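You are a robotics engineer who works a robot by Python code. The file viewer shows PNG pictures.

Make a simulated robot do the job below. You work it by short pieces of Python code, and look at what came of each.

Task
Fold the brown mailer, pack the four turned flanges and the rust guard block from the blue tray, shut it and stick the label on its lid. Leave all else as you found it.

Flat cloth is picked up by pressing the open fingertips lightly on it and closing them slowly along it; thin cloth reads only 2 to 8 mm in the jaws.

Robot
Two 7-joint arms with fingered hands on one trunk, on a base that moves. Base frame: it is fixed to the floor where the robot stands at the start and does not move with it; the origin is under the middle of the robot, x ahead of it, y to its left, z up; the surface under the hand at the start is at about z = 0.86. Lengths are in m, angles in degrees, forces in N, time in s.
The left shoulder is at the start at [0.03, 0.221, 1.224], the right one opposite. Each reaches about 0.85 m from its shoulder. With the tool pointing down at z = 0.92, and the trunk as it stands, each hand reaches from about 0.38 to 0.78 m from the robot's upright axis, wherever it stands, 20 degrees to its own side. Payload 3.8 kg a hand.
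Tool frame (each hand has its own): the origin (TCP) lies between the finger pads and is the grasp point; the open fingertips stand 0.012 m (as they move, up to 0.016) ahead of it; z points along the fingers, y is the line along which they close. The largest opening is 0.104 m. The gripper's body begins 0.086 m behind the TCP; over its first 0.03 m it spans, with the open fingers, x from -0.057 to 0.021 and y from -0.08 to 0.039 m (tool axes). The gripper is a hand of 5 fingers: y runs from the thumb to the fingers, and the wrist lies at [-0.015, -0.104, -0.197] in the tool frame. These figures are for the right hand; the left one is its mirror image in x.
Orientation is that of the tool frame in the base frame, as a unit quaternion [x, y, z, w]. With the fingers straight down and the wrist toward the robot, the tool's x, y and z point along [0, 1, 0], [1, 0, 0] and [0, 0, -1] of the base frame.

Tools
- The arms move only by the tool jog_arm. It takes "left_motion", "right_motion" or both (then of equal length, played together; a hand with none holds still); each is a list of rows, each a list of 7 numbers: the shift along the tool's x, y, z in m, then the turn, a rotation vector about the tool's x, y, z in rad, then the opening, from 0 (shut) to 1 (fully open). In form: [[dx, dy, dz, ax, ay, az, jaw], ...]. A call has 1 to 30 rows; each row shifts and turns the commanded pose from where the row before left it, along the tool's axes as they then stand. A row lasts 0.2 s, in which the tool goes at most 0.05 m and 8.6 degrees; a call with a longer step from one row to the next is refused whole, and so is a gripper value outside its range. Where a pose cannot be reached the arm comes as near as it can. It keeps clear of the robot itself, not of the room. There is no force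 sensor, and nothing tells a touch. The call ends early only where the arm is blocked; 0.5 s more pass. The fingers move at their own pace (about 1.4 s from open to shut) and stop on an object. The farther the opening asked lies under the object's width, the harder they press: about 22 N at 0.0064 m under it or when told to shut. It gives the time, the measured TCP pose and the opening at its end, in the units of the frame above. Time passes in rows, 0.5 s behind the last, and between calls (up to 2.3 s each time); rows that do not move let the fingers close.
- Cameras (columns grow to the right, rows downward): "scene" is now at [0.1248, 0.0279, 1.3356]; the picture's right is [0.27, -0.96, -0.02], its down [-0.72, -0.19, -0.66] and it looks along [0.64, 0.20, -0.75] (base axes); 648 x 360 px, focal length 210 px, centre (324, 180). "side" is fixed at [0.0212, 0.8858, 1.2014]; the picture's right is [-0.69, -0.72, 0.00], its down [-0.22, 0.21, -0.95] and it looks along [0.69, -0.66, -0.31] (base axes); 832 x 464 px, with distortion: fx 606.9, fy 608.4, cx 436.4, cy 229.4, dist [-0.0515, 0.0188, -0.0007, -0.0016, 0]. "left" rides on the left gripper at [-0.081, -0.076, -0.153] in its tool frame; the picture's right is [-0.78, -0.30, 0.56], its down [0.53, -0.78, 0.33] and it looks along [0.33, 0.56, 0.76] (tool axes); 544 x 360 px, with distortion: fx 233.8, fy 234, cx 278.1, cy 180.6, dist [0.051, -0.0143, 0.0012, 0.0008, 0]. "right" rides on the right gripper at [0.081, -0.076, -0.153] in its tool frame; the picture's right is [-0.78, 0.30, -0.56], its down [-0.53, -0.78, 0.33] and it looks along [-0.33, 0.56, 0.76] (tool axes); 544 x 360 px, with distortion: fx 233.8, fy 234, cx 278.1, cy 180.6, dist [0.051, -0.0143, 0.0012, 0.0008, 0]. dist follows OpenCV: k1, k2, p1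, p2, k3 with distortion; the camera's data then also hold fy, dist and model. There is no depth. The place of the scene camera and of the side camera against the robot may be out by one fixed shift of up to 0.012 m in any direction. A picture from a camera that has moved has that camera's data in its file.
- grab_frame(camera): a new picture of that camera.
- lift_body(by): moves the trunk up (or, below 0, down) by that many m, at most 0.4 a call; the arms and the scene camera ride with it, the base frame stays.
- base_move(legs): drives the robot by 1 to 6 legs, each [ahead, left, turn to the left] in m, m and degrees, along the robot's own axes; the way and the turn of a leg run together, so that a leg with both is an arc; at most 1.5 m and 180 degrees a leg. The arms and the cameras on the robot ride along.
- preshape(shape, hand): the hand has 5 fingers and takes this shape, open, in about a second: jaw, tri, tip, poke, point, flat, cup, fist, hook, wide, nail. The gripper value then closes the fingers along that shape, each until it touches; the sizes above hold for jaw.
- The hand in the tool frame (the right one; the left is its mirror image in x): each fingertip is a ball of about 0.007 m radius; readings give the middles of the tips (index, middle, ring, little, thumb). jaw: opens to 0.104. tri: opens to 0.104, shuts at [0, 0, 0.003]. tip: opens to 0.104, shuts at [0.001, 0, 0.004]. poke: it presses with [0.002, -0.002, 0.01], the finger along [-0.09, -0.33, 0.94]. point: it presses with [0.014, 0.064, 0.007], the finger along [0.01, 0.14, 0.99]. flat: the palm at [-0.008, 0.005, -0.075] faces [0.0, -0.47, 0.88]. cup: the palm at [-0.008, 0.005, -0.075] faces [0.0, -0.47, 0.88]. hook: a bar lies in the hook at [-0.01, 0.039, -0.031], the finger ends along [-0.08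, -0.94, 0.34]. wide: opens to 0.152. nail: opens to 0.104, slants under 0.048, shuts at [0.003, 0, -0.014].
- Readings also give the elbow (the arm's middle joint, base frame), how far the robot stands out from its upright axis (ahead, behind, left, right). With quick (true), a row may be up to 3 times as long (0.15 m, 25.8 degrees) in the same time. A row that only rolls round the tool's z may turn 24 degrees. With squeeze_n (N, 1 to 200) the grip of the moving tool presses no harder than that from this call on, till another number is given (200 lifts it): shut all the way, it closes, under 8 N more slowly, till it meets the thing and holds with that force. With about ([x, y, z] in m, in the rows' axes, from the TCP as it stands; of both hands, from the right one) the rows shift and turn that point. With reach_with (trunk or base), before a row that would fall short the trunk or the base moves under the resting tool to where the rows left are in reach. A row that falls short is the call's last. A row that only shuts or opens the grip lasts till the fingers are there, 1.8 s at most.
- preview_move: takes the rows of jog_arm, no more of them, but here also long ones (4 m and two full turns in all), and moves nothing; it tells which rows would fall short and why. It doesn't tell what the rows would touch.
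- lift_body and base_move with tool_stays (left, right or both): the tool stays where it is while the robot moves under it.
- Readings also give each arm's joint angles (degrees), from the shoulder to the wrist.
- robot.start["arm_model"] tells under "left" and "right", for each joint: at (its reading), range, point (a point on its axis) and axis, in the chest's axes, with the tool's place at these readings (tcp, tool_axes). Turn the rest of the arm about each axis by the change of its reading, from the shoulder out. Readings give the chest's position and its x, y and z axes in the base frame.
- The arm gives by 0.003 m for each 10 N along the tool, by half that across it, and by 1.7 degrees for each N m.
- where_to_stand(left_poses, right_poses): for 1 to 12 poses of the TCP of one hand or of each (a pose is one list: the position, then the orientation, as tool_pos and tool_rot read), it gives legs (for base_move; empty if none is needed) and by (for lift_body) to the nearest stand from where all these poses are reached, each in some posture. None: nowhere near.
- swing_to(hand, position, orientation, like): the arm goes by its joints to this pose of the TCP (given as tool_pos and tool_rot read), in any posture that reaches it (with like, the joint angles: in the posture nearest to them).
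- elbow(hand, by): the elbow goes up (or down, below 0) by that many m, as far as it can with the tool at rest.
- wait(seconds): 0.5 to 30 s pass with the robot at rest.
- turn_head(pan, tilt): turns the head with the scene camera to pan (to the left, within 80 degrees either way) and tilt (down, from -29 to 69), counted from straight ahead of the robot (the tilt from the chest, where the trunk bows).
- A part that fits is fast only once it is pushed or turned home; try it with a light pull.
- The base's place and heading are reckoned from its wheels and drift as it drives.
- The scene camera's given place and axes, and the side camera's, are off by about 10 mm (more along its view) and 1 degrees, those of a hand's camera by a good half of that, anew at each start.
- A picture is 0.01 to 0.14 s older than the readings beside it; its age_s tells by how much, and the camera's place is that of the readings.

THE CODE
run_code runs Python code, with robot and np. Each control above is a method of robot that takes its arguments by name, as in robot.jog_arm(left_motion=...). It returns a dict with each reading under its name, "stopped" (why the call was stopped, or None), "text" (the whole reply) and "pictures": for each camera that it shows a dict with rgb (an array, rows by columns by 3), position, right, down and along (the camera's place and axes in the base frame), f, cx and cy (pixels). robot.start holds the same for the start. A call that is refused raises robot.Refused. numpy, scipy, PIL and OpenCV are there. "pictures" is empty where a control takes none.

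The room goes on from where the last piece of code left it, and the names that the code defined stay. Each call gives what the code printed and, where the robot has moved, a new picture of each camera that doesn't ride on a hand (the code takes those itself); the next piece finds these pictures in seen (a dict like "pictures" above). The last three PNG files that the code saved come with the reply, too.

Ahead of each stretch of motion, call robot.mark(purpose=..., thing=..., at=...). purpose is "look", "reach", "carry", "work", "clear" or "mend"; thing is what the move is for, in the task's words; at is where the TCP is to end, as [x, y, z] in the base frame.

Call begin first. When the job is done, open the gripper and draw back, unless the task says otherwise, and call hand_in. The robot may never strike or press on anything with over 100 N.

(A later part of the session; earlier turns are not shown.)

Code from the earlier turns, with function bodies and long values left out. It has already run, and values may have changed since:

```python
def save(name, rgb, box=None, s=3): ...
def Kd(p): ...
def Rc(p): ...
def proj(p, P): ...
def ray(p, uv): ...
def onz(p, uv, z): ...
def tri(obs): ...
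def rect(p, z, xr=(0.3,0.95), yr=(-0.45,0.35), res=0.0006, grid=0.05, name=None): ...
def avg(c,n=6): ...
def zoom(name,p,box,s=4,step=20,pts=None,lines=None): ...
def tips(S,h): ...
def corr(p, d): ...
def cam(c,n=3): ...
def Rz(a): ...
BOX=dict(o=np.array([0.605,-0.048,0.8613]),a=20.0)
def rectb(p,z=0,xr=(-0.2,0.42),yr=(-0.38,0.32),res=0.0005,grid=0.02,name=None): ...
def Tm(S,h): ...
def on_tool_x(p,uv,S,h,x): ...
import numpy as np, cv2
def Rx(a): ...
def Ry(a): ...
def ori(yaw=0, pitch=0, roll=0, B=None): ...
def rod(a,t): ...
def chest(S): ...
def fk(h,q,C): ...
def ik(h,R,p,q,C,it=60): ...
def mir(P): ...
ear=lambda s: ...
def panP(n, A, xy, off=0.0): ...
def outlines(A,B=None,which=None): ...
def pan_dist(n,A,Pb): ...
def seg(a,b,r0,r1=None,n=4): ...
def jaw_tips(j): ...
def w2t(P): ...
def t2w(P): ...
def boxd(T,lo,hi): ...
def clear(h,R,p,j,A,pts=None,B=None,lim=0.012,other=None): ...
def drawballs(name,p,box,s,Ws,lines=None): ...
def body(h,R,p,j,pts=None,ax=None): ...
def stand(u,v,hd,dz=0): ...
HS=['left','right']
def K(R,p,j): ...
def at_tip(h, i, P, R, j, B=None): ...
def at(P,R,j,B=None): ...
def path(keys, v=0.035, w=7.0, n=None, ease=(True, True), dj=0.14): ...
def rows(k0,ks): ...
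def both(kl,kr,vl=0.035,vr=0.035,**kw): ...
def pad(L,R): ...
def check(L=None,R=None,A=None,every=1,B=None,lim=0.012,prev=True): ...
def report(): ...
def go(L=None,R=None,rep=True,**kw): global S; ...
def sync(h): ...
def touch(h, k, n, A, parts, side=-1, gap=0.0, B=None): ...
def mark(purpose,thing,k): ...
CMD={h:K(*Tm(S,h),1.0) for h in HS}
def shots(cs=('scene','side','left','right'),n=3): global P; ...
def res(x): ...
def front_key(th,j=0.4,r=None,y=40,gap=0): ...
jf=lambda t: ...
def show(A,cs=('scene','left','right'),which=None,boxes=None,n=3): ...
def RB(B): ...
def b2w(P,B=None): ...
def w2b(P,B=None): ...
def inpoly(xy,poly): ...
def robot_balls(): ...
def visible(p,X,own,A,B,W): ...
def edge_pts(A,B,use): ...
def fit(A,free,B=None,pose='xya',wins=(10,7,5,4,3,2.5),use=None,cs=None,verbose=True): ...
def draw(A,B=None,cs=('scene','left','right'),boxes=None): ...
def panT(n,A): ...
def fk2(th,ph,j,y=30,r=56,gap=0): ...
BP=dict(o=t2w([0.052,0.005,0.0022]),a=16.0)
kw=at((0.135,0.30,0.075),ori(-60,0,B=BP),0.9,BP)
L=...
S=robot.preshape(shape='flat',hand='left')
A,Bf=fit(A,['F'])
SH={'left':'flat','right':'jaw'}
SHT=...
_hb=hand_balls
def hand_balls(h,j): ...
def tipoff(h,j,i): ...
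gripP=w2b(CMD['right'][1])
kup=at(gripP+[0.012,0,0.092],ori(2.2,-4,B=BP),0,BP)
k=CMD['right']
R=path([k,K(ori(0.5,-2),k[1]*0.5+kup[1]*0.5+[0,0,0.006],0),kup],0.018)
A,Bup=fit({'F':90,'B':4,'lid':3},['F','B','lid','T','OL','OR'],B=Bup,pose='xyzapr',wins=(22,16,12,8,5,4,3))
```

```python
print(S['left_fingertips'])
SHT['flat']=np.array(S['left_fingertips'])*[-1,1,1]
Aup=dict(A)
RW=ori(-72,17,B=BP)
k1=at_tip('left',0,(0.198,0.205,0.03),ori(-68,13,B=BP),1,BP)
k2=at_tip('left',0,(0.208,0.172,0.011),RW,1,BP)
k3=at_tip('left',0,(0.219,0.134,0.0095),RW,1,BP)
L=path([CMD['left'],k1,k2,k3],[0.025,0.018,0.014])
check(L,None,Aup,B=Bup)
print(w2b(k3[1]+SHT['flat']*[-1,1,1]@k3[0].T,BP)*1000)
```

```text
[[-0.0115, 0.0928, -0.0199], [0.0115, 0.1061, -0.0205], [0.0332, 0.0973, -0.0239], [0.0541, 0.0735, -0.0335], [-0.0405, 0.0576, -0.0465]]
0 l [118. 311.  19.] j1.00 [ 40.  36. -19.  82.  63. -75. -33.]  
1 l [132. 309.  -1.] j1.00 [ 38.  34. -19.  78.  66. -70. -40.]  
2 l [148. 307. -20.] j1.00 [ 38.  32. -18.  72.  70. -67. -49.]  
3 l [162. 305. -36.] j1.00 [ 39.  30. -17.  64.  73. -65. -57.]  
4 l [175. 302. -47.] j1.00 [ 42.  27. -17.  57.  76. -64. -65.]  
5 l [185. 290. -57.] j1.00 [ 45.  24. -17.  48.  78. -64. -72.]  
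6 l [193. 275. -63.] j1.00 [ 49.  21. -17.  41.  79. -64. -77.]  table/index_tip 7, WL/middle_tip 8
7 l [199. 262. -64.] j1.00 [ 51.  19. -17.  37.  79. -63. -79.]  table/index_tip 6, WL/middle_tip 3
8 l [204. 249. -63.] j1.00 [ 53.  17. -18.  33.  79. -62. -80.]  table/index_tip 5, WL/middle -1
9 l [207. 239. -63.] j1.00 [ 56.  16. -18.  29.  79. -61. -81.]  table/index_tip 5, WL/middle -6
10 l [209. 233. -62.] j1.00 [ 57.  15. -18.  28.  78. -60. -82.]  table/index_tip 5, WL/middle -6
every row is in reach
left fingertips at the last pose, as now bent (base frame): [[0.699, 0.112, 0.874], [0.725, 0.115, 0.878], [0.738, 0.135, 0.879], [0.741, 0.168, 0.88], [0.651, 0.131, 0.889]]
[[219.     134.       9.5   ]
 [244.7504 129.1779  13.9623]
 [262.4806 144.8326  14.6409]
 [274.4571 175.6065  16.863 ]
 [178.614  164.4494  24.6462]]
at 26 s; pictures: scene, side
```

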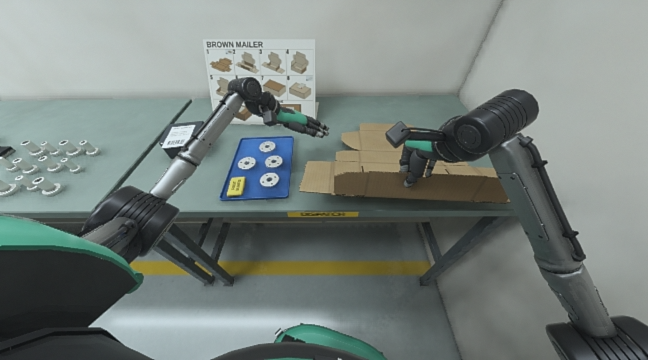

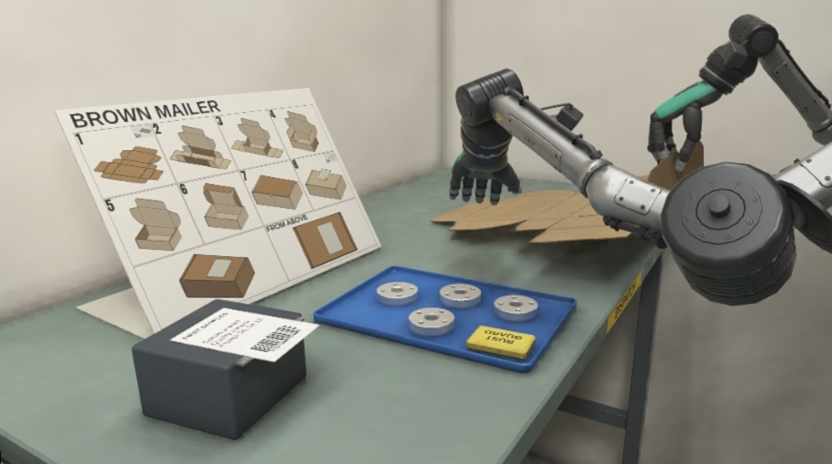

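```python
for dl in (-6,6):
    Rt=ori(-72,17,B=BP)@Ry(dl); k=at_tip('left',0,(0.209,0.132,0.0095),Rt,1,BP)
    print(dl,(w2b(k[1]+SHT['flat']*[-1,1,1]@k[0].T,BP)*1000).round(0).tolist())
RW=ori(-72,17,B=BP)@Ry(-6)
k1=at_tip('left',0,(0.19,0.205,0.03),ori(-68,13,B=BP)@Ry(-4),1,BP)
k2=at_tip('left',0,(0.198,0.172,0.011),RW,1,BP)
k3=at_tip('left',0,(0.209,0.132,0.0095),RW,1,BP)
L=path([CMD['left'],k1,k2,k3],[0.025,0.018,0.014])
check(L,None,Aup,B=Bup)
```

```text
-6 [[209.0, 132.0, 9.0], [235.0, 126.0, 12.0], [253.0, 142.0, 10.0], [266.0, 172.0, 10.0], [171.0, 164.0, 27.0]]
6 [[209.0, 132.0, 9.0], [234.0, 128.0, 16.0], [251.0, 144.0, 19.0], [262.0, 175.0, 23.0], [166.0, 161.0, 22.0]]
0 l [117. 310.  18.] j1.00 [ 40.  36. -19.  82.  64. -75. -33.]  
1 l [130. 309.  -3.] j1.00 [ 38.  34. -19.  77.  68. -71. -40.]  
2 l [143. 306. -23.] j1.00 [ 39.  32. -18.  70.  72. -69. -49.]  
3 l [156. 304. -40.] j1.00 [ 40.  29. -17.  62.  76. -68. -58.]  
4 l [167. 300. -51.] j1.00 [ 43.  27. -17.  53.  78. -68. -66.]  
5 l [176. 287. -62.] j1.00 [ 48.  23. -17.  43.  81. -68. -73.]  table/index_tip 12
6 l [183. 271. -67.] j1.00 [ 52.  20. -17.  33.  81. -68. -79.]  table/index_tip 7, WL/middle_tip 10
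7 l [188. 258. -67.] j1.00 [ 55.  18. -17.  28.  81. -67. -80.]  table/index_tip 6, WL/middle 6
8 l [192. 246. -67.] j1.00 [ 59.  16. -18.  22.  81. -66. -83.]  table/index_tip 5, WL/middle 3
9 l [196. 235. -66.] j1.00 [ 64.  13. -18.  13.  81. -65. -87.]  table/index_tip 5, WL/middle -2
10 l [197. 229. -66.] j1.00 [ 65.  12. -18.  12.  81. -64. -87.]  table/index_tip 5, BL/thumb_tip 11, WL/middle -3
every row is in reach
left fingertips at the last pose, as now bent (base frame): [[0.69, 0.108, 0.874], [0.716, 0.11, 0.875], [0.73, 0.129, 0.874], [0.734, 0.162, 0.873], [0.644, 0.129, 0.892]]
at 26 s; pictures: scene, side
```

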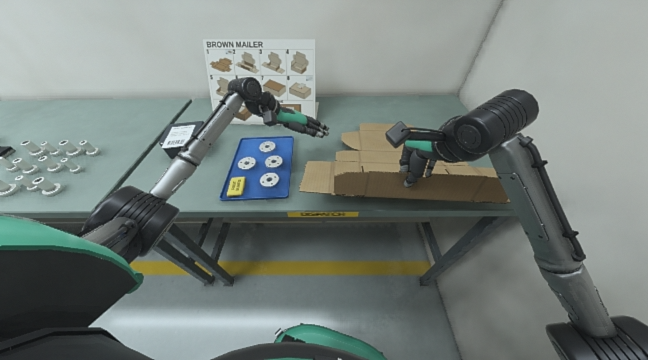

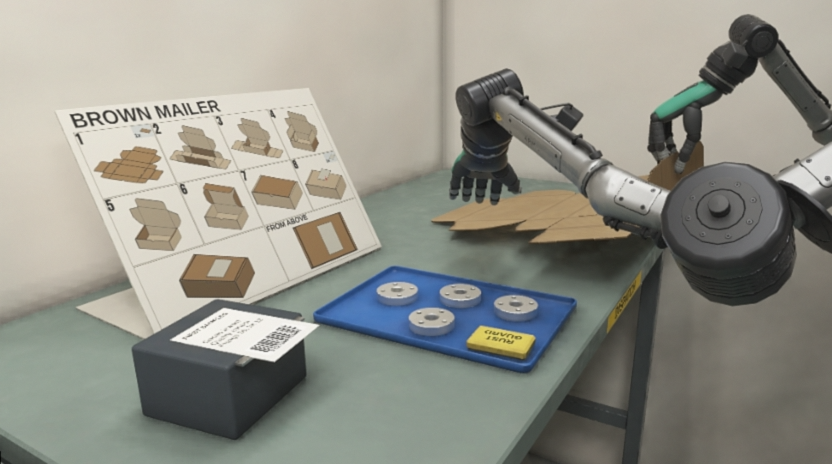

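```python
RW=ori(-65,17,B=BP)@Ry(-4.5)
k1=at_tip('left',0,(0.188,0.205,0.03),ori(-64,13,B=BP)@Ry(-3),1,BP)
k2=at_tip('left',0,(0.197,0.172,0.011),RW,1,BP)
k3=at_tip('left',0,(0.211,0.133,0.0095),RW,1,BP)
L=path([CMD['left'],k1,k2,k3],[0.025,0.018,0.014])
check(L,None,Aup,B=Bup,every=2)
mark('reach','brown mailer: under the lid',k3); go(L,None)
print(w2b(tips(S,'left'),BP)*1000)
shots(); A,Bup=fit(Aup,['F','B','lid','WL'],B=Bup,pose='xyzapr',wins=(12,8,5,4,3))
draw(A,Bup,cs=('scene','side','left'),boxes=dict(side=((360,60,760,340),3.2),scene=((270,70,540,250),5)))
```

```text
0 l [116. 311.  18.] j1.00 [ 39.  36. -19.  83.  63. -74. -33.]  
2 l [139. 306. -25.] j1.00 [ 36.  33. -17.  74.  70. -66. -46.]  
4 l [159. 297. -54.] j1.00 [ 37.  28. -16.  63.  75. -63. -58.]  
6 l [173. 268. -70.] j1.00 [ 41.  23. -16.  54.  78. -61. -64.]  table/index_tip 6, WL/middle_tip 11
8 l [183. 243. -69.] j1.00 [ 44.  20. -17.  49.  76. -59. -65.]  table/index_tip 5, BL/thumb_tip 10, WL/middle 2
10 l [190. 227. -68.] j1.00 [ 47.  18. -18.  45.  76. -58. -66.]  table/index_tip 5, BL/thumb_tip 9, WL/middle -3
every row is in reach
left fingertips at the last pose, as now bent (base frame): [[0.692, 0.109, 0.874], [0.718, 0.114, 0.876], [0.729, 0.135, 0.876], [0.728, 0.169, 0.875], [0.643, 0.124, 0.891]]
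left box [106.5 202.5 -36.2] off cmd (box axes, mm) [-1.7 -0.4  1.3] 0.3 deg w 0.0 [46.3, 17.6, -17.0, 45.9, 74.3, -58.8, -65.7] elbow [-0.12  0.45  0.17]
right box [-154.8   46.7  142.7] off cmd (box axes, mm) [1.  0.3 0.7] 0.1 deg w 0.0 [39.3, 20.6, -34.3, 119.9, 27.9, -103.1, 29.1] elbow [-0.32 -0.13  0.15]
t 28.5 stopped None chest [-0.0105, 0.0008, 1.2262] [0.0024, -0.0018, -0.0]
[[208.9267 132.1848  10.5345]
 [235.4668 129.507   12.0381]
 [251.3921 147.2542  12.519 ]
 [260.4437 179.0797  13.3054]
 [166.8454 159.0309  27.7406]]
fit table [49.9  0.5 76.2] a 8.5 p 12.2 r -0.5 F=86.8(0.4) B=-0.2(0.3) lid=2.2(0.3) WL=-0.4(0.5) n [402, 63, 157, 440] med 0.46
at 28 s; pictures: scene, side, a.png, b.png, c.png
```

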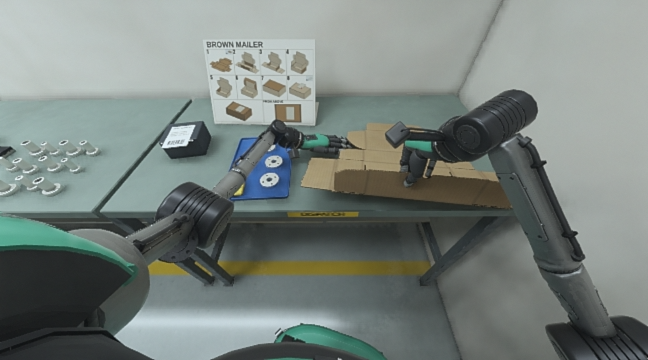

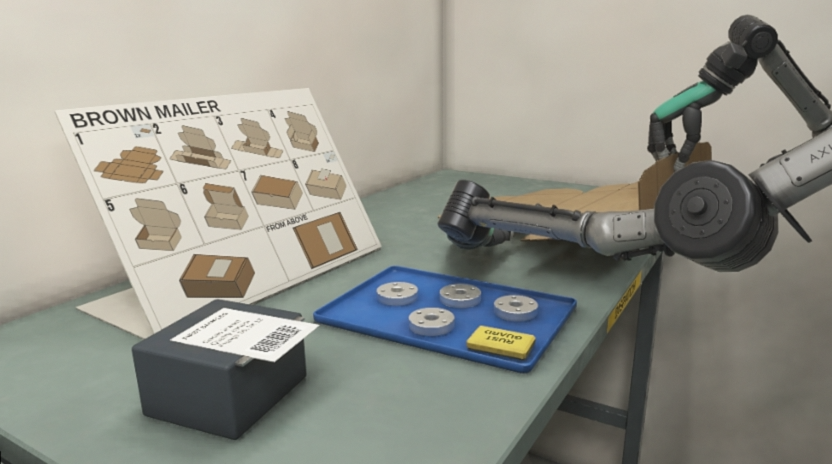

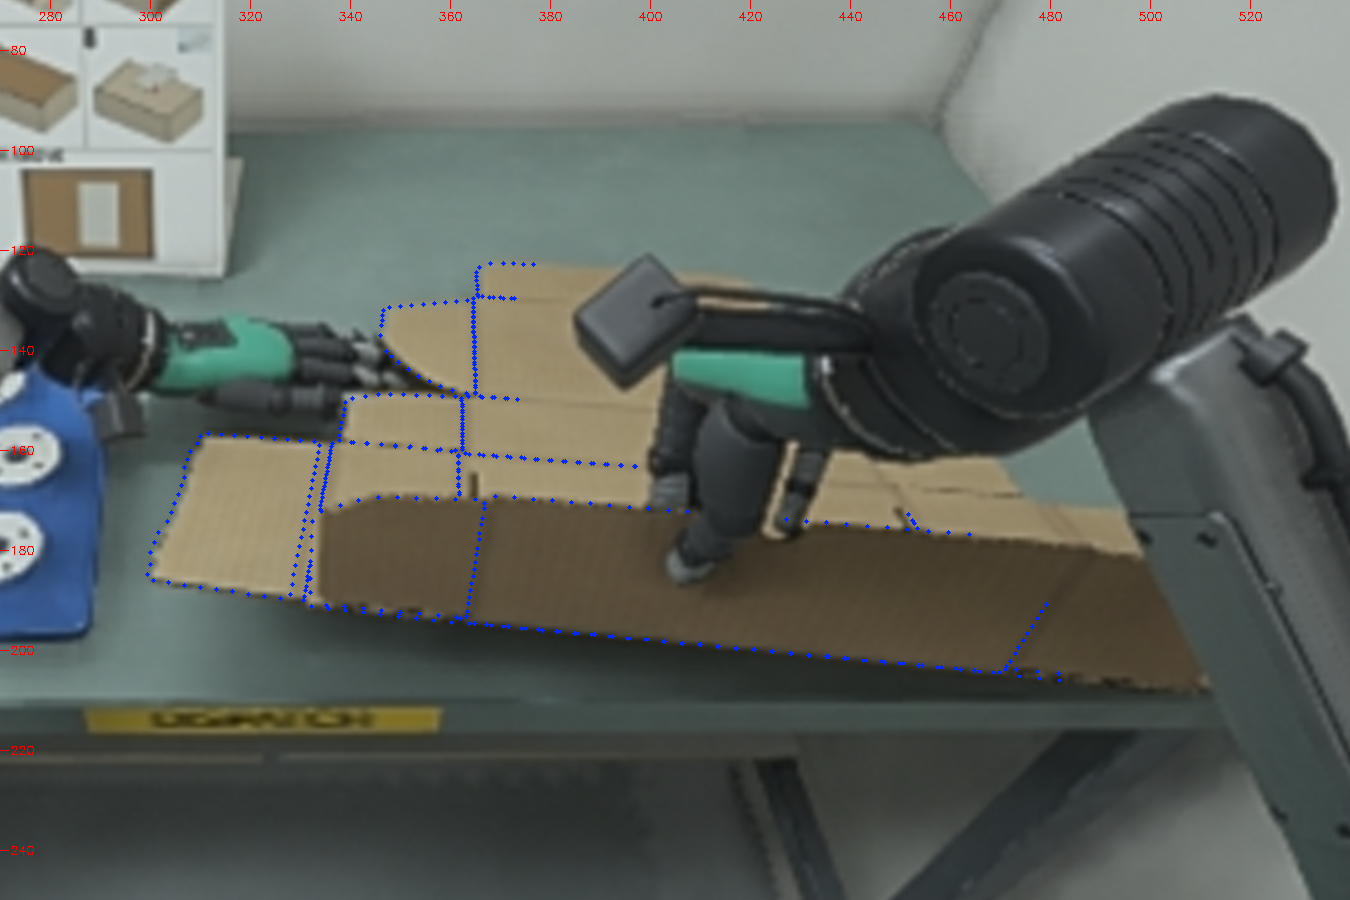

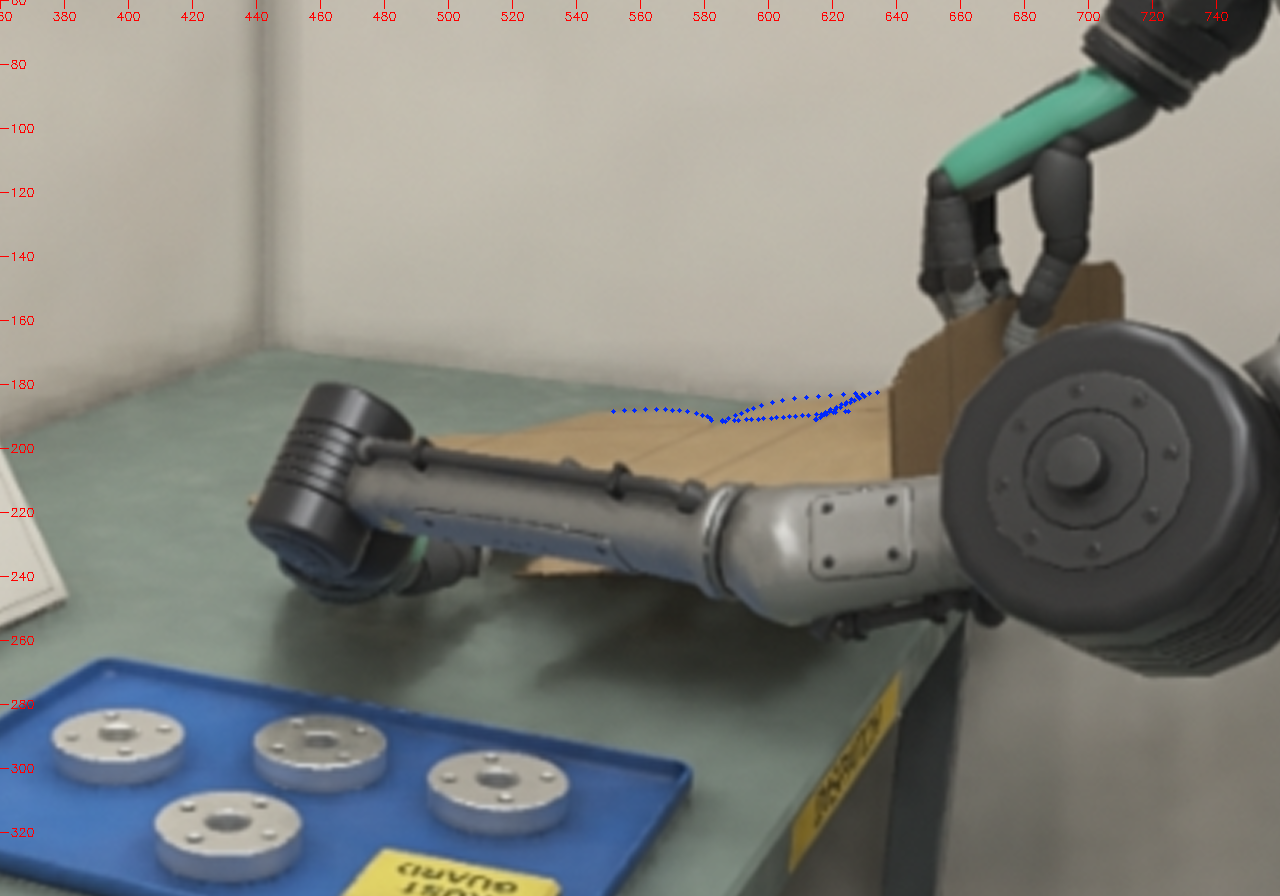

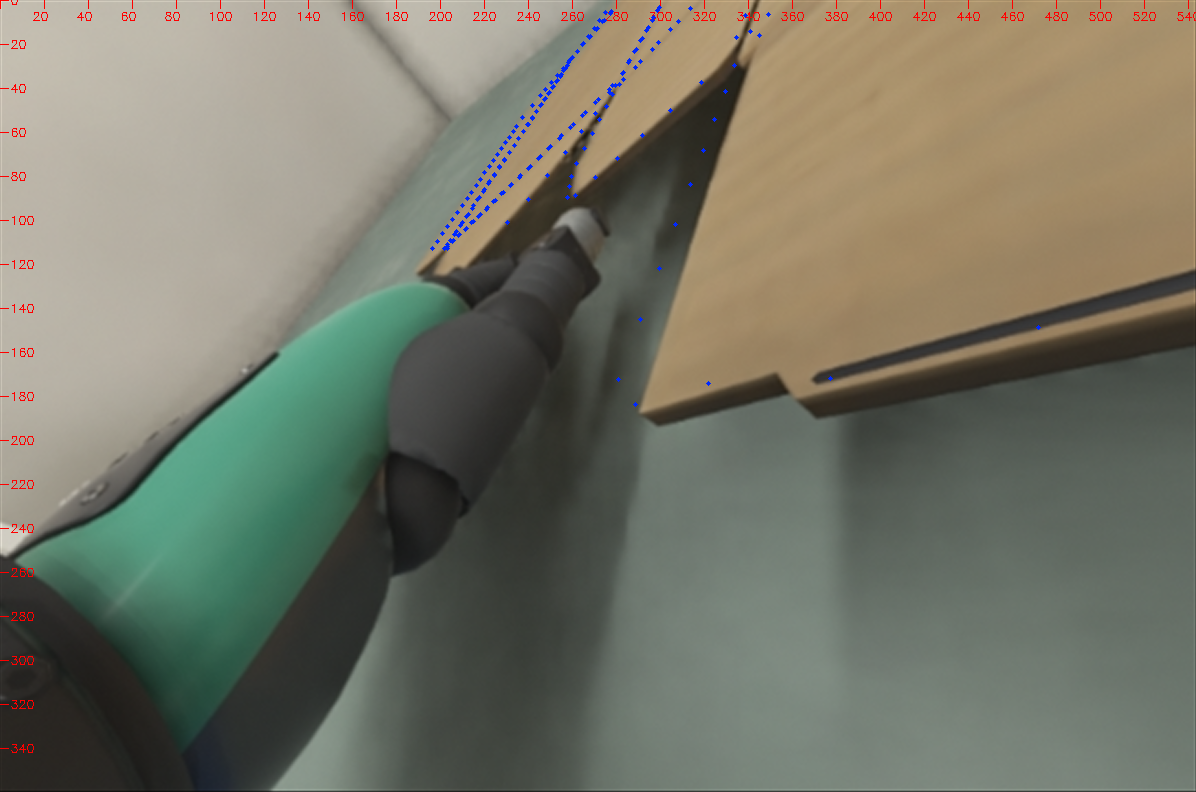

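```python
k=CMD['right']
ka=K(ori(3,-1,B=BP),k[1]+[0,0,0.03],0); kb=K(ori(8,0,B=BP),k[1]+t2w([0.002,0.004,0.036])-t2w([0,0,0]),0)
R=path([k,ka,kb],0.012,w=2.0)
check(None,R,None,every=2)
mark('mend','brown mailer: wing over the fingers',kb); go(None,R)
shots(); B0=dict(Bup); B0['o']=Bup['o']+[0,0,0.029]; B0['p']=17; B0['a']=14
A,Bup=fit(Aup,['F','B','lid','WL','OL'],B=B0,pose='xyzapr',wins=(22,16,12,8,5,4,3))
draw(A,Bup,cs=('scene','side','left'),boxes=dict(side=((360,60,760,340),3.2),scene=((270,70,540,250),5)))
print(w2t(b2w(panP('WL',A,[(181,153),(200,167),(222,178.5),(280,178.5),(200,112)]),Bup))*1000); print(w2t(tips(S,'left'))*1000)
```

```text
0 r [-156.   46.  149.] j0.00 [  41.   23.  -36.  120.   30. -102.   31.]  
2 r [-156.   46.  170.] j0.00 [  47.   28.  -39.  122.   36. -100.   36.]  
4 r [-155.   48.  177.] j0.00 [ 51.  32. -43. 123.  40. -96.  38.]  
6 r [-153.   50.  178.] j0.00 [ 55.  35. -46. 122.  45. -92.  38.]  
every row is in reach
right fingertips at the last pose, as now bent (base frame): [[0.457, -0.047, 1.038], [0.463, -0.063, 1.04], [0.467, -0.079, 1.044], [0.474, -0.093, 1.056], [0.447, -0.057, 1.041]]
left box [106.6 202.9 -36.1] off cmd (box axes, mm) [-1.6 -0.   1.4] 0.3 deg w 0.0 [46.2, 17.7, -16.9, 45.9, 74.4, -58.8, -65.7] elbow [-0.12  0.45  0.17]
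right box [-152.7   50.1  180.6] off cmd (box axes, mm) [ 0.8 -0.2  2.6] 0.4 deg w 0.0 [41.9, 20.6, -31.8, 122.1, 32.0, -102.9, 24.7] elbow [-0.3  -0.14  0.16]
t 30.4 stopped None chest [-0.0104, 0.0009, 1.2261] [0.0024, -0.0018, -0.0]
fit table [ 47.6   3.9 107.8] a 12.2 p 18.3 r -0.6 F=83.5(0.4) B=1.0(0.3) lid=2.6(0.3) WL=2.4(0.4) OL=1.5(0.2) n [397, 173, 143, 430] med 0.42
[[229.4864 145.2698  52.6953]
 [248.8386 158.0361  48.2782]
 [270.9055 168.1221  43.027 ]
 [326.8878 164.4864  28.3038]
 [244.8581 103.2036  46.6831]]
[[261.037  137.5693  12.8345]
 [287.5771 134.8915  14.3381]
 [303.5024 152.6387  14.819 ]
 [312.5539 184.4642  15.6054]
 [218.9557 164.4154  30.0406]]
at 30 s; pictures: scene, side, a.png, b.png, c.png
```

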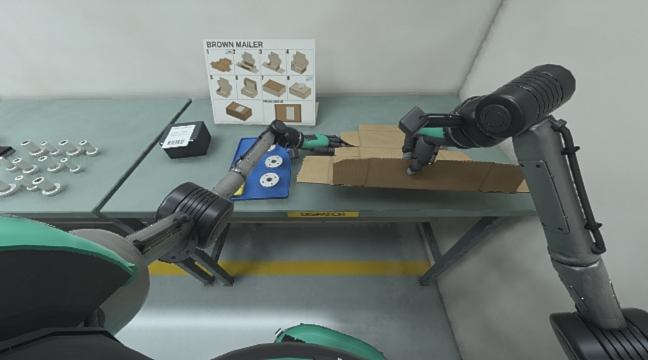

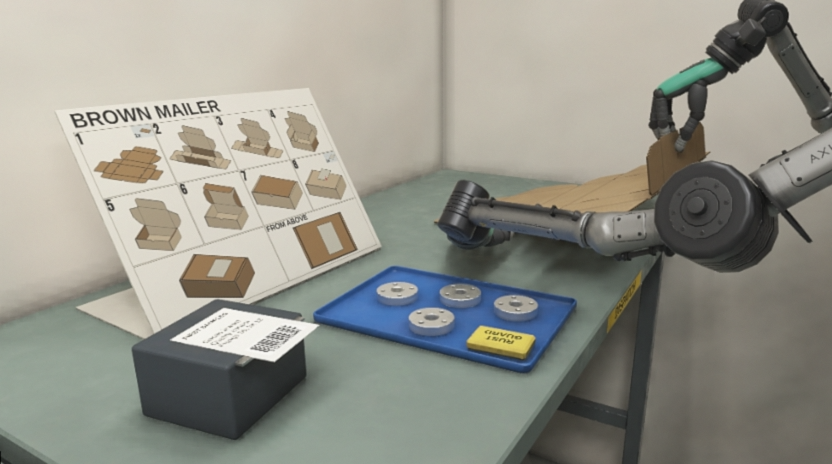

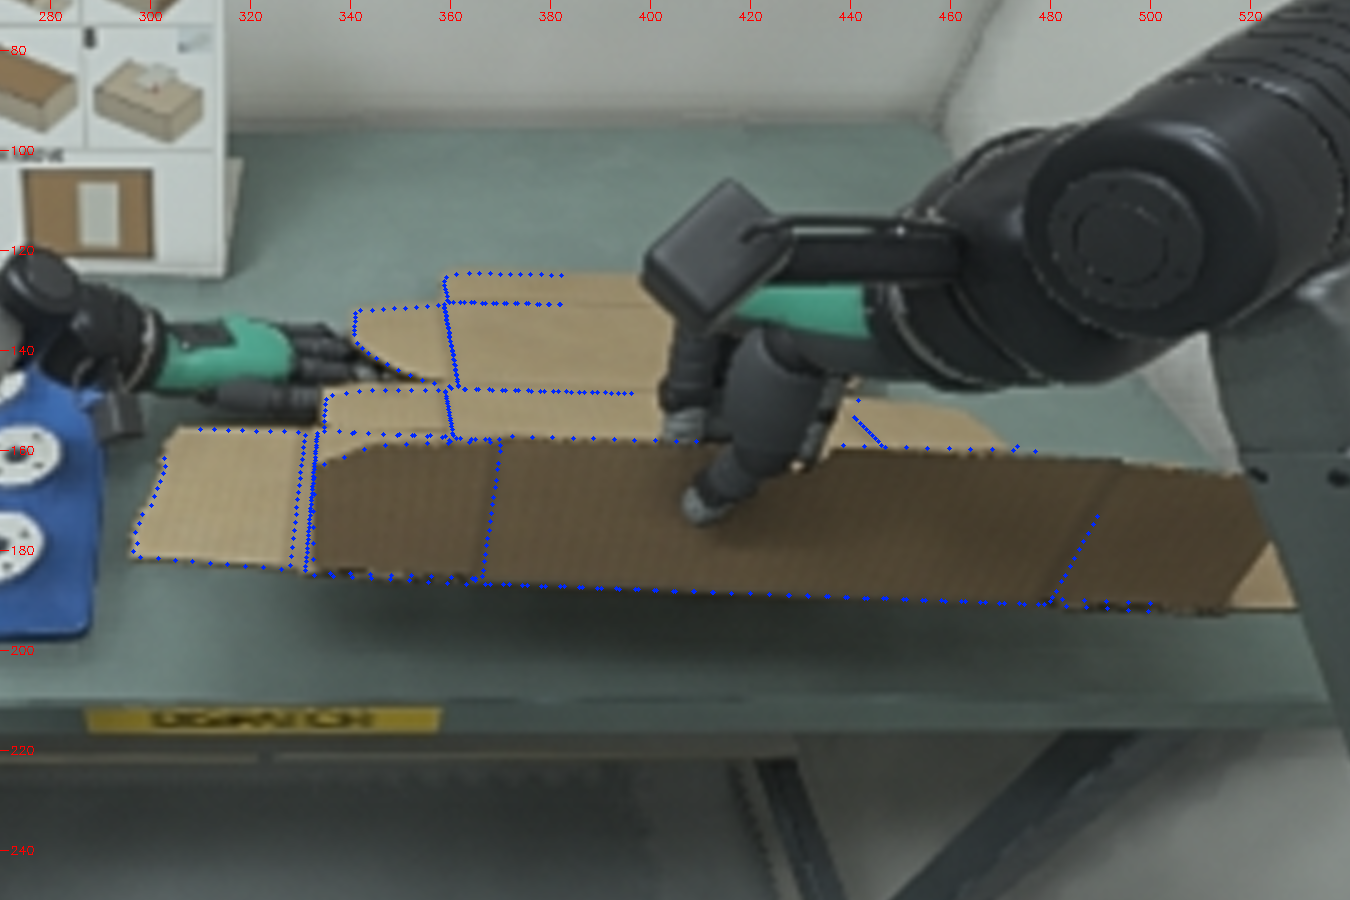

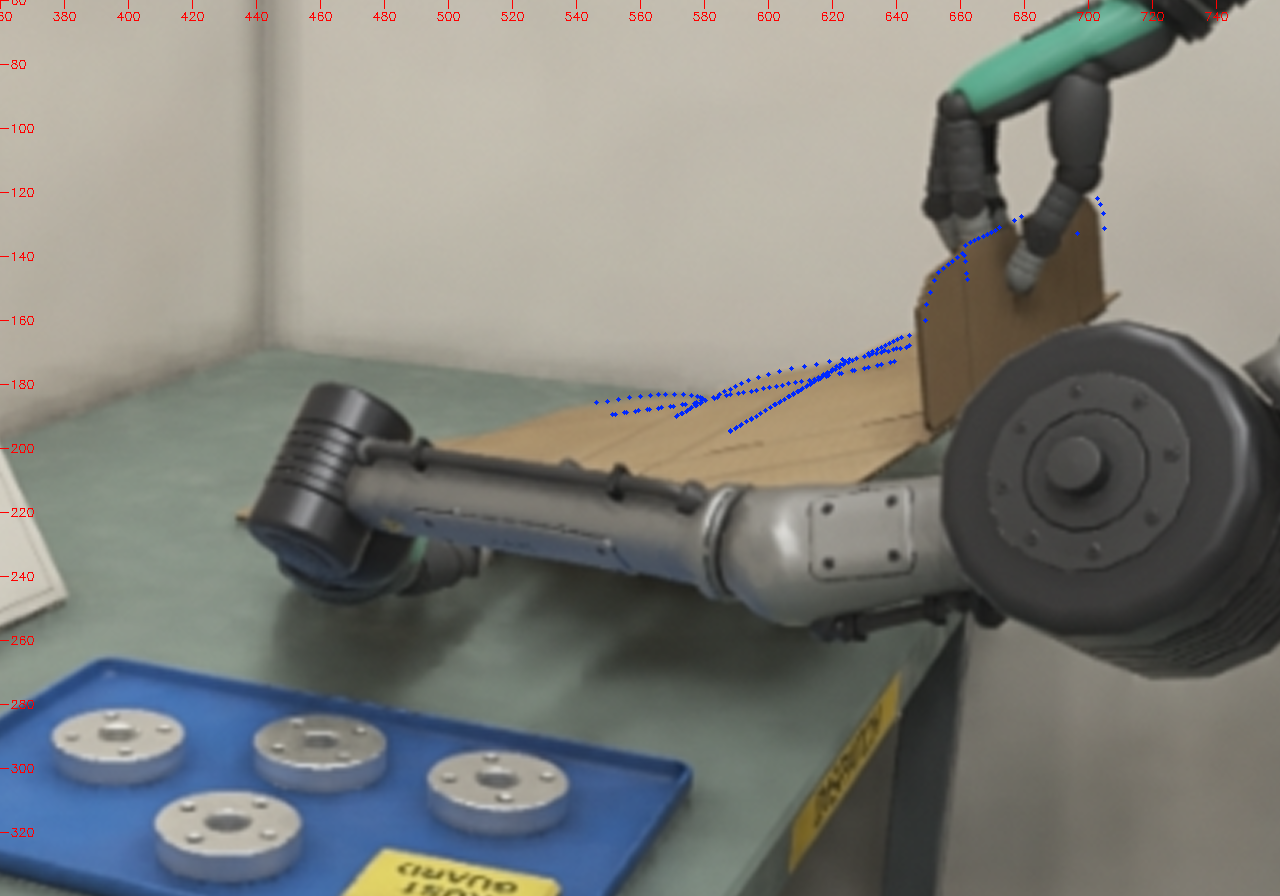

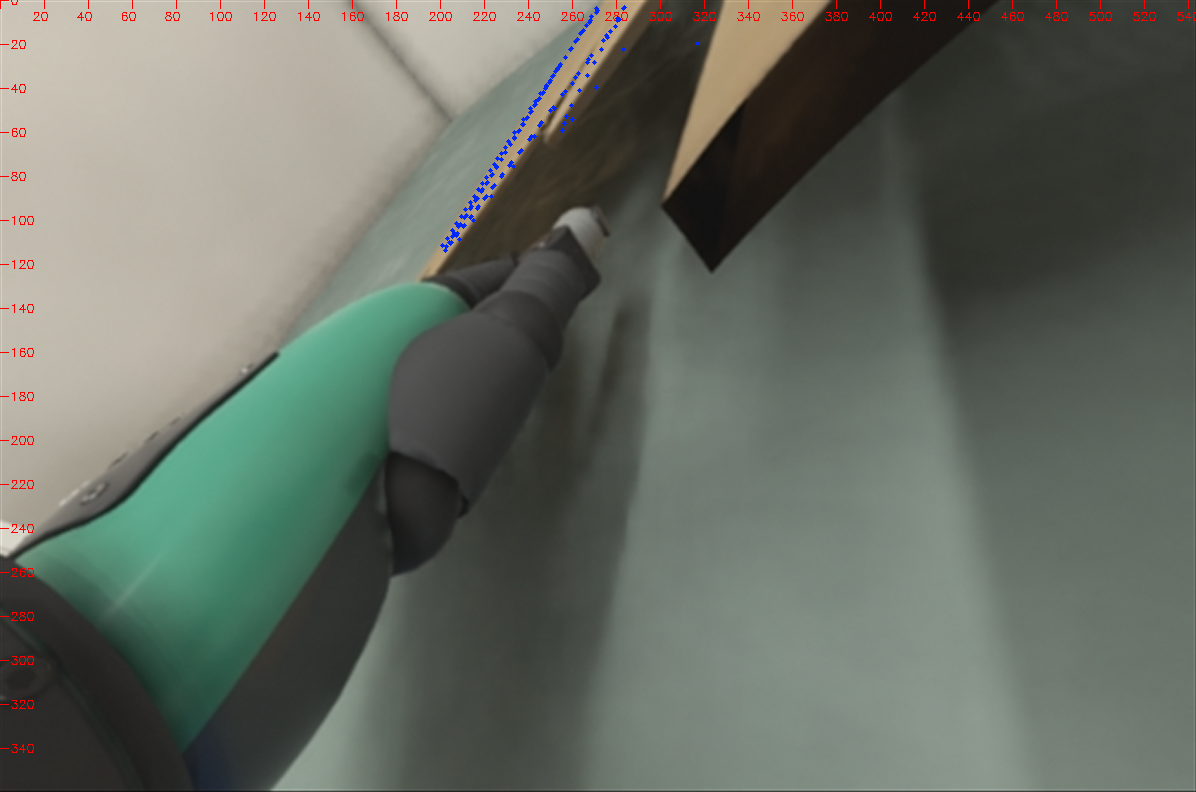

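```python
print(clear('left',*CMD['left'],A,B=Bup,lim=0.02))
BP=dict(o=t2w([0.043,0.004,0.0022]),a=13.0)
kd=at(gripP+[0,0,0.0],ori(9,0,B=BP),0,BP)
k=CMD['right']
km=K(ori(10,0,B=BP),k[1]*0.45+kd[1]*0.55+t2w([0.002,0,0])-t2w([0,0,0]),0)
R=path([k,km,kd],[0.022,0.014])
mark('work','brown mailer: set the base down',kd); go(None,R)
shots(); B0=dict(BP); B0['o']=BP['o']+[0,0,0.003]; B0['p']=-4
A,Bf=fit({'F':93,'B':2,'WL':5},['F','B','lid','WL','OL','OR','BL'],B=B0,pose='xyzapr',wins=(22,16,12,8,5,4,3))
draw(A,Bf,cs=('scene','right','left'),boxes=dict(side=((360,60,760,340),3.2),scene=((270,70,540,250),5)))
print(w2t(b2w(panP('WL',A,[(181,153),(200,167),(222,178.5),(280,178.5),(200,112)]),Bf))*1000); print(w2t(tips(S,'left'))*1000)
```

```text
table/index_tip 5, WL/middle 4, IL/cam -5
left box [106.6 202.8 -36.3] off cmd (box axes, mm) [-1.6 -0.1  1.2] 0.3 deg w 0.0 [46.2, 17.6, -17.0, 45.9, 74.3, -58.8, -65.7] elbow [-0.12  0.45  0.17]
right box [-174.    51.    51.5] off cmd (box axes, mm) [0.5 0.1 1.5] 0.3 deg w 0.0 [23.9, 27.7, -36.9, 122.9, 21.3, -84.7, 26.1] elbow [-0.39 -0.15  0.12]
t 32.7 stopped None chest [-0.0104, 0.0009, 1.2262] [0.0024, -0.0018, -0.0]
fit table [43.2  3.8  5.2] a 12.2 p -4.3 r 1.1 F=94.4(0.4) B=1.4(0.3) lid=2.1(0.2) WL=5.7(0.7) OL=1.5(0.2) OR=1.5(2.7) BL=3.0(0.5) n [573, 85, 253, 439] med 0.43
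[[232.5009 144.1514  27.9705]
 [252.0018 156.7573  32.1901]
 [274.3392 166.6816  36.5259]
 [331.667  162.7755  44.4167]
 [249.1689 102.2071  25.768 ]]
[[261.0001 137.5647  12.7946]
 [286.1755 135.8165  10.3768]
 [303.4658 152.6365  14.7554]
 [312.5183 184.4632  15.4802]
 [218.9173 164.4461  29.9418]]
at 33 s; pictures: scene, side, a.png, b.png, c.png
```

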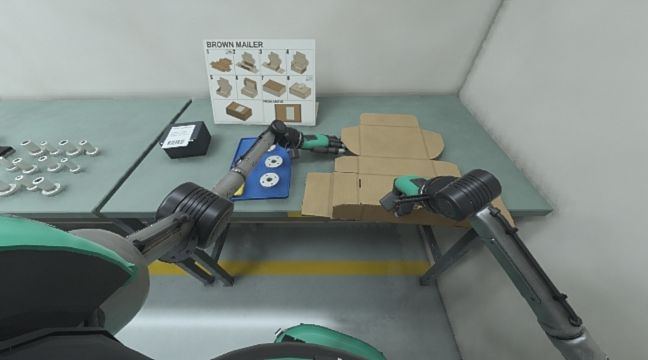

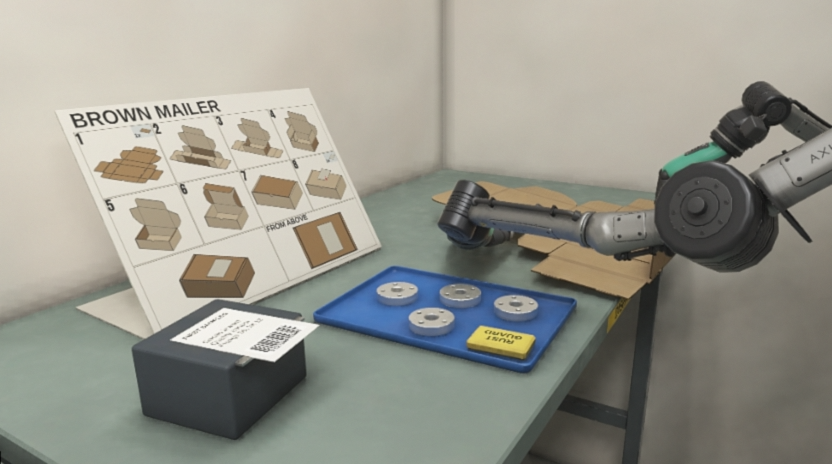

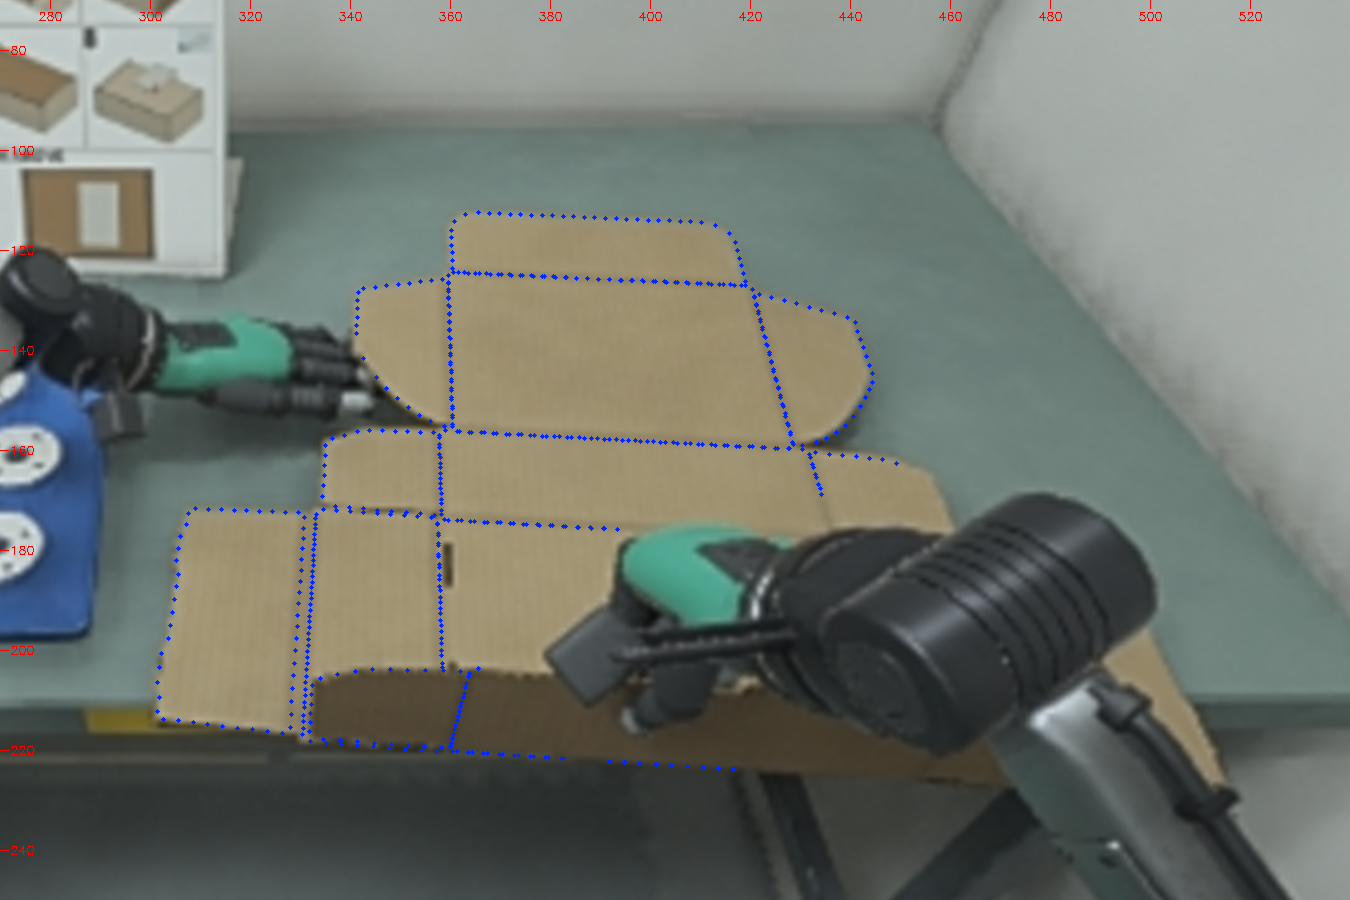

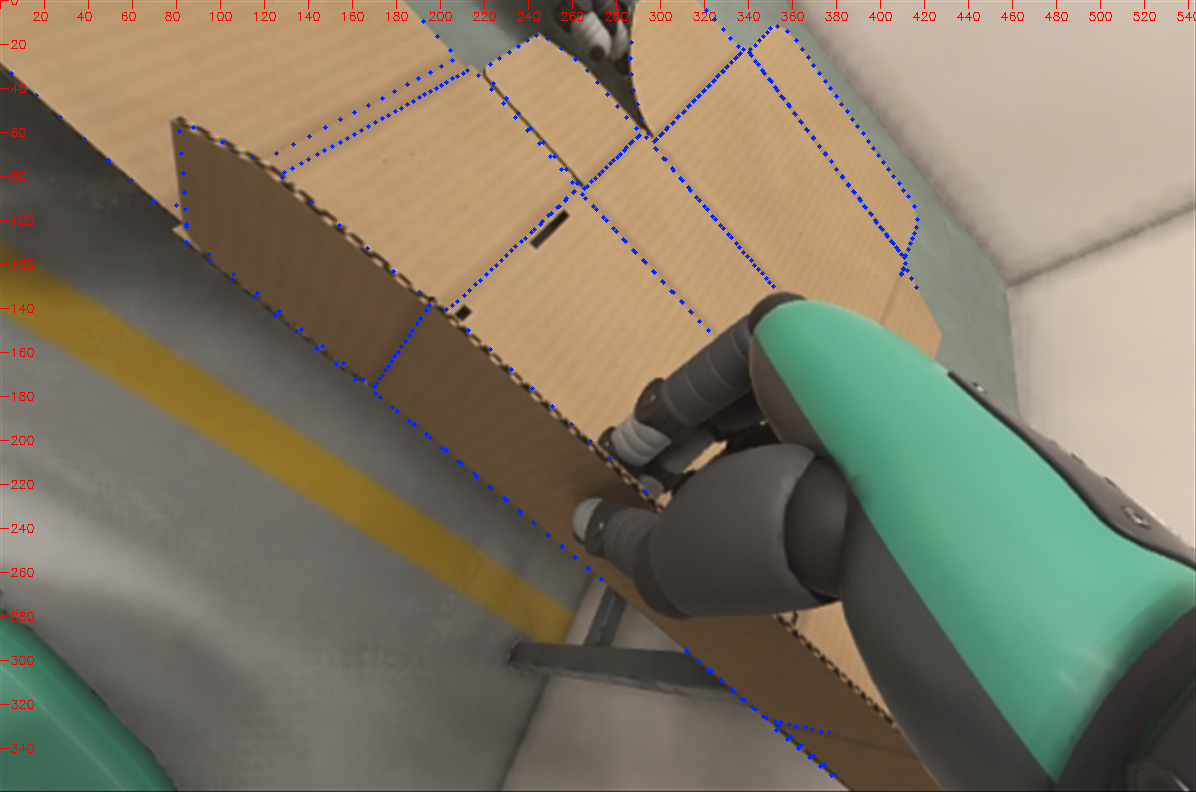

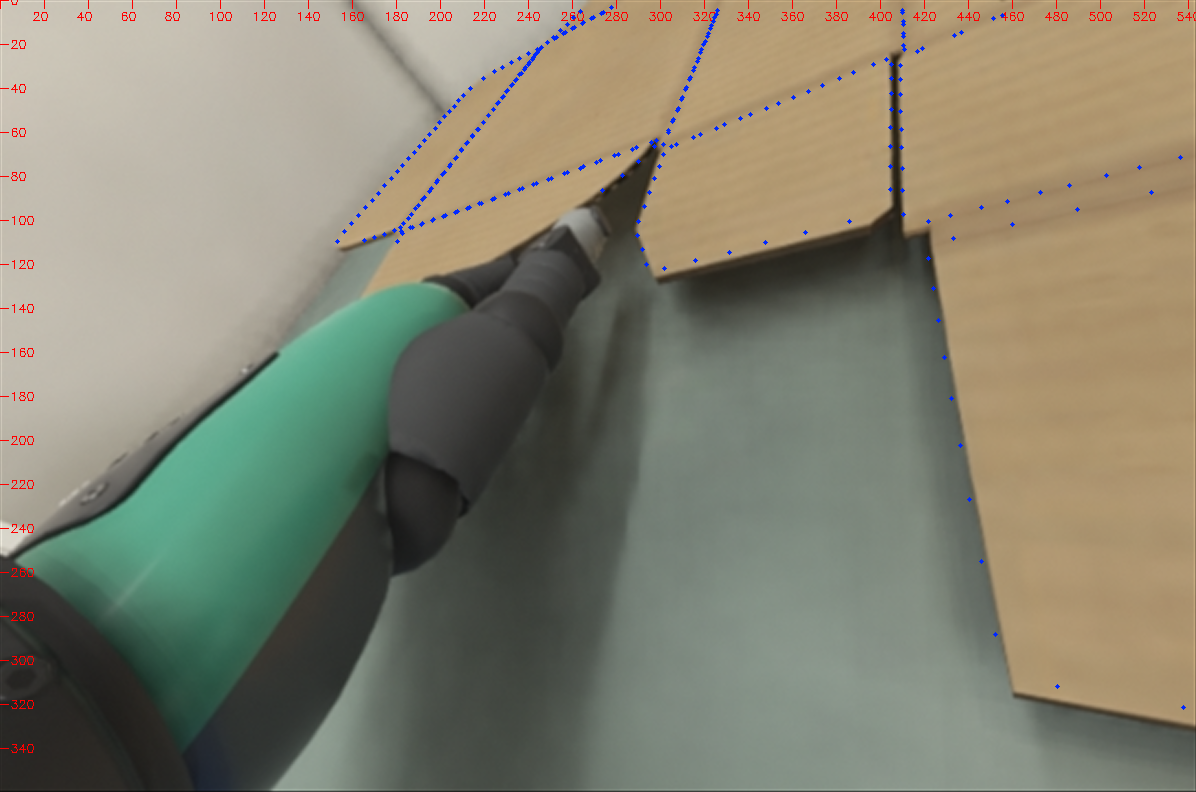

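```python
BOX=dict(o=np.r_[Bf['o'][:2],0.863],a=Bf['a'])
def check(L=None,R=None,A=None,every=1,B=None,lim=0.012,prev=True):
    L,R=pad(L,R); ps={'left':L,'right':R}; C=chest(S); q={h:np.array(S[h+'_joint angles'],float) for h in HS}
    n=len(L or R)
    for i in range(n):
        st={}
        for h in HS:
            k=ps[h][i] if ps[h] else CMD[h]
            if ps[h] or i==0:
                q[h],e,er,pts=ik(h,k[0],k[1],q[h],C,14); st[h]=(k,pts,e,er)
            else: st[h]=old[h]
        old=st
        if i%every and i<n-1: continue
        Ai=A[min(i,len(A)-1)] if isinstance(A,list) else A
        for h,o in (('left','right'),('right','left')):
            if ps[h] or (isinstance(A,list) and i==n-1):
                k,pts,e,er=st[h]; W=body(o,*st[o][0],st[o][1])[0]
                c=clear(h,*k,Ai,pts,B,lim,W)
                if ps[h] or c: print(i,h[0],(w2b(k[1],B)*1000).round(0),'j%.2f'%k[2],q[h].round(0) if ps[h] else '',('ERR %.0f %.0f'%(e*1000,er) if e>0.003 or er>1 else ''),c)
    if prev and n<=30:
        a={h+'_motion':rows(CMD[h],ps[h]).tolist() for h in HS if ps[h]}
        print('\n'.join(l for l in robot.preview_move(**a)['text'].split('\n') if 'fingertips' not in l)[:900])
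kh=at_tip('right',1,(0.012,0.036,0.007-0.0062),ori(0,0),1.0)
k=CMD['right']
R=path([k,K(ori(7,0),k[1],0.25),K(ori(3,0),b2w((-0.068,0.041,0.04)),0.7),K(kh[0],kh[1]+[0,0,0.016]+b2w([-0.004,0,0])-BOX['o'],1.0),kh],[0.02,0.02,0.015,0.006],dj=0.12)
check(None,R,{'F':93})
def Aback(th): return {'F':95,'B':th,'lid':-17*min(1,th/40),'WL':8}
def back_key(th,gap=0.0,A=None):
    A=A or Aback(th); yaw=np.interp(th,[10,40,90,125],[-62,-78,-92,-95]); pit=np.interp(th,[10,60,125],[17,17,10]); ro=np.interp(th,[10,50],[-4,3])
    k=at_tip('left',0,panP('WL',A,(218,np.interp(th,[10,40],[142,130])),-0.008),ori(yaw,pit)@Ry(ro),1)
    return touch('left',k,'WL',A,['index','middle','ring'],gap=gap)
print(w2b(tips(S,'left'))*1000)
ths=[14,22,32,43,54,65,76,87,97,107,116,122,125]
L=[back_key(t) for t in ths]; _c=CMD['right']; CMD['right']=kh
print(np.abs(rows(CMD['left'],L)).max(0)); check(L,None,[Aback(t) for t in ths],prev=False); CMD['right']=_c
```

```text
0 r [-79.  35.  50.] j0.05 [ 24.  28. -37. 123.  21. -85.  27.]  F/index_tip -1
1 r [-79.  35.  50.] j0.15 [ 24.  28. -37. 123.  20. -85.  28.]  F/index_tip 4
2 r [-79.  35.  50.] j0.26 [ 24.  27. -38. 123.  19. -86.  30.]  F/index_tip 10
3 r [-77.  35.  49.] j0.38 [ 24.  27. -38. 123.  18. -86.  31.]  
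4 r [-75.  37.  46.] j0.49 [ 24.  27. -39. 122.  17. -86.  32.]  
5 r [-71.  39.  43.] j0.61 [ 25.  26. -39. 121.  16. -86.  33.]  
6 r [-67.  41.  39.] j0.72 [ 25.  25. -40. 120.  15. -86.  34.]  
7 r [-60.  44.  32.] j0.87 [ 26.  24. -41. 118.  13. -85.  35.]  
8 r [-53.  47.  24.] j0.99 [ 26.  23. -42. 115.  12. -84.  36.]  F/thumb 7
9 r [-50.  47.  17.] j1.00 [ 26.  23. -42. 114.  11. -83.  36.]  table/middle_tip 8, base/middle_tip 6, F/thumb 2
10 r [-48.  47.  11.] j1.00 [ 26.  23. -43. 113.  11. -82.  36.]  table/middle_tip 3, base/middle_tip 0, F/thumb -2
11 r [-47.  47.   7.] j1.00 [ 26.  23. -43. 112.  11. -81.  36.]  table/middle_tip -2, base/middle_tip -4, F/thumb -4
12 r [-47.  47.   5.] j1.00 [ 26.  23. -43. 112.  11. -81.  37.]  table/middle_tip -4, base/middle_tip -6, F/thumb -4
every row is in reach
[[208.3491 147.9777  10.5946]
 [233.585  147.9152   8.1768]
 [249.7131 165.8526  12.5554]
 [256.6193 198.2129  13.2802]
 [164.5646 171.9879  27.7418]]
[0.0244 0.0082 0.024  0.018  0.0155 0.089  1.    ]
0 l [191. 222. -38.] j1.00 [ 53.  15. -17.  34.  76. -60. -74.]  table/index_tip 4, WL/index 0
1 l [195. 221. -25.] j1.00 [ 57.  14. -17.  28.  77. -62. -79.]  WL/index 1
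2 l [198. 219.  -9.] j1.00 [ 64.  13. -18.  20.  77. -66. -86.]  WL/index 0
3 l [198. 217.  10.] j1.00 [ 66.  13. -18.  19.  77. -69. -89.]  WL/thumb_tip -2
4 l [188. 217.  35.] j1.00 [ 60.  16. -19.  35.  77. -73. -82.]  WL/thumb_tip -4
5 l [173. 217.  57.] j1.00 [ 57.  19. -19.  45.  77. -77. -78.]  WL/thumb_tip -1
6 l [152. 217.  76.] j1.00 [ 54.  21. -20.  54.  78. -81. -73.]  WL/index 0
7 l [127. 216.  90.] j1.00 [ 51.  23. -20.  63.  79. -84. -69.]  WL/index 0
8 l [103. 216.  95.] j1.00 [ 48.  25. -21.  71.  79. -85. -66.]  WL/index_tip 0
9 l [ 81. 217.  96.] j1.00 [ 45.  28. -21.  78.  80. -86. -63.]  WL/index_tip 0
10 l [ 61. 217.  93.] j1.00 [ 42.  29. -21.  84.  80. -85. -60.]  WL/thumb -2
11 l [ 48. 217.  90.] j1.00 [ 40.  31. -21.  87.  80. -85. -59.]  WL/thumb -2
12 l [ 42. 218.  87.] j1.00 [ 39.  31. -22.  89.  80. -85. -59.]  WL/thumb_tip -3
12 r [-47.  47.   5.] j1.00   table/middle_tip -4, base/middle_tip -6, F/thumb -2
at 33 s; pictures: scene, side
```

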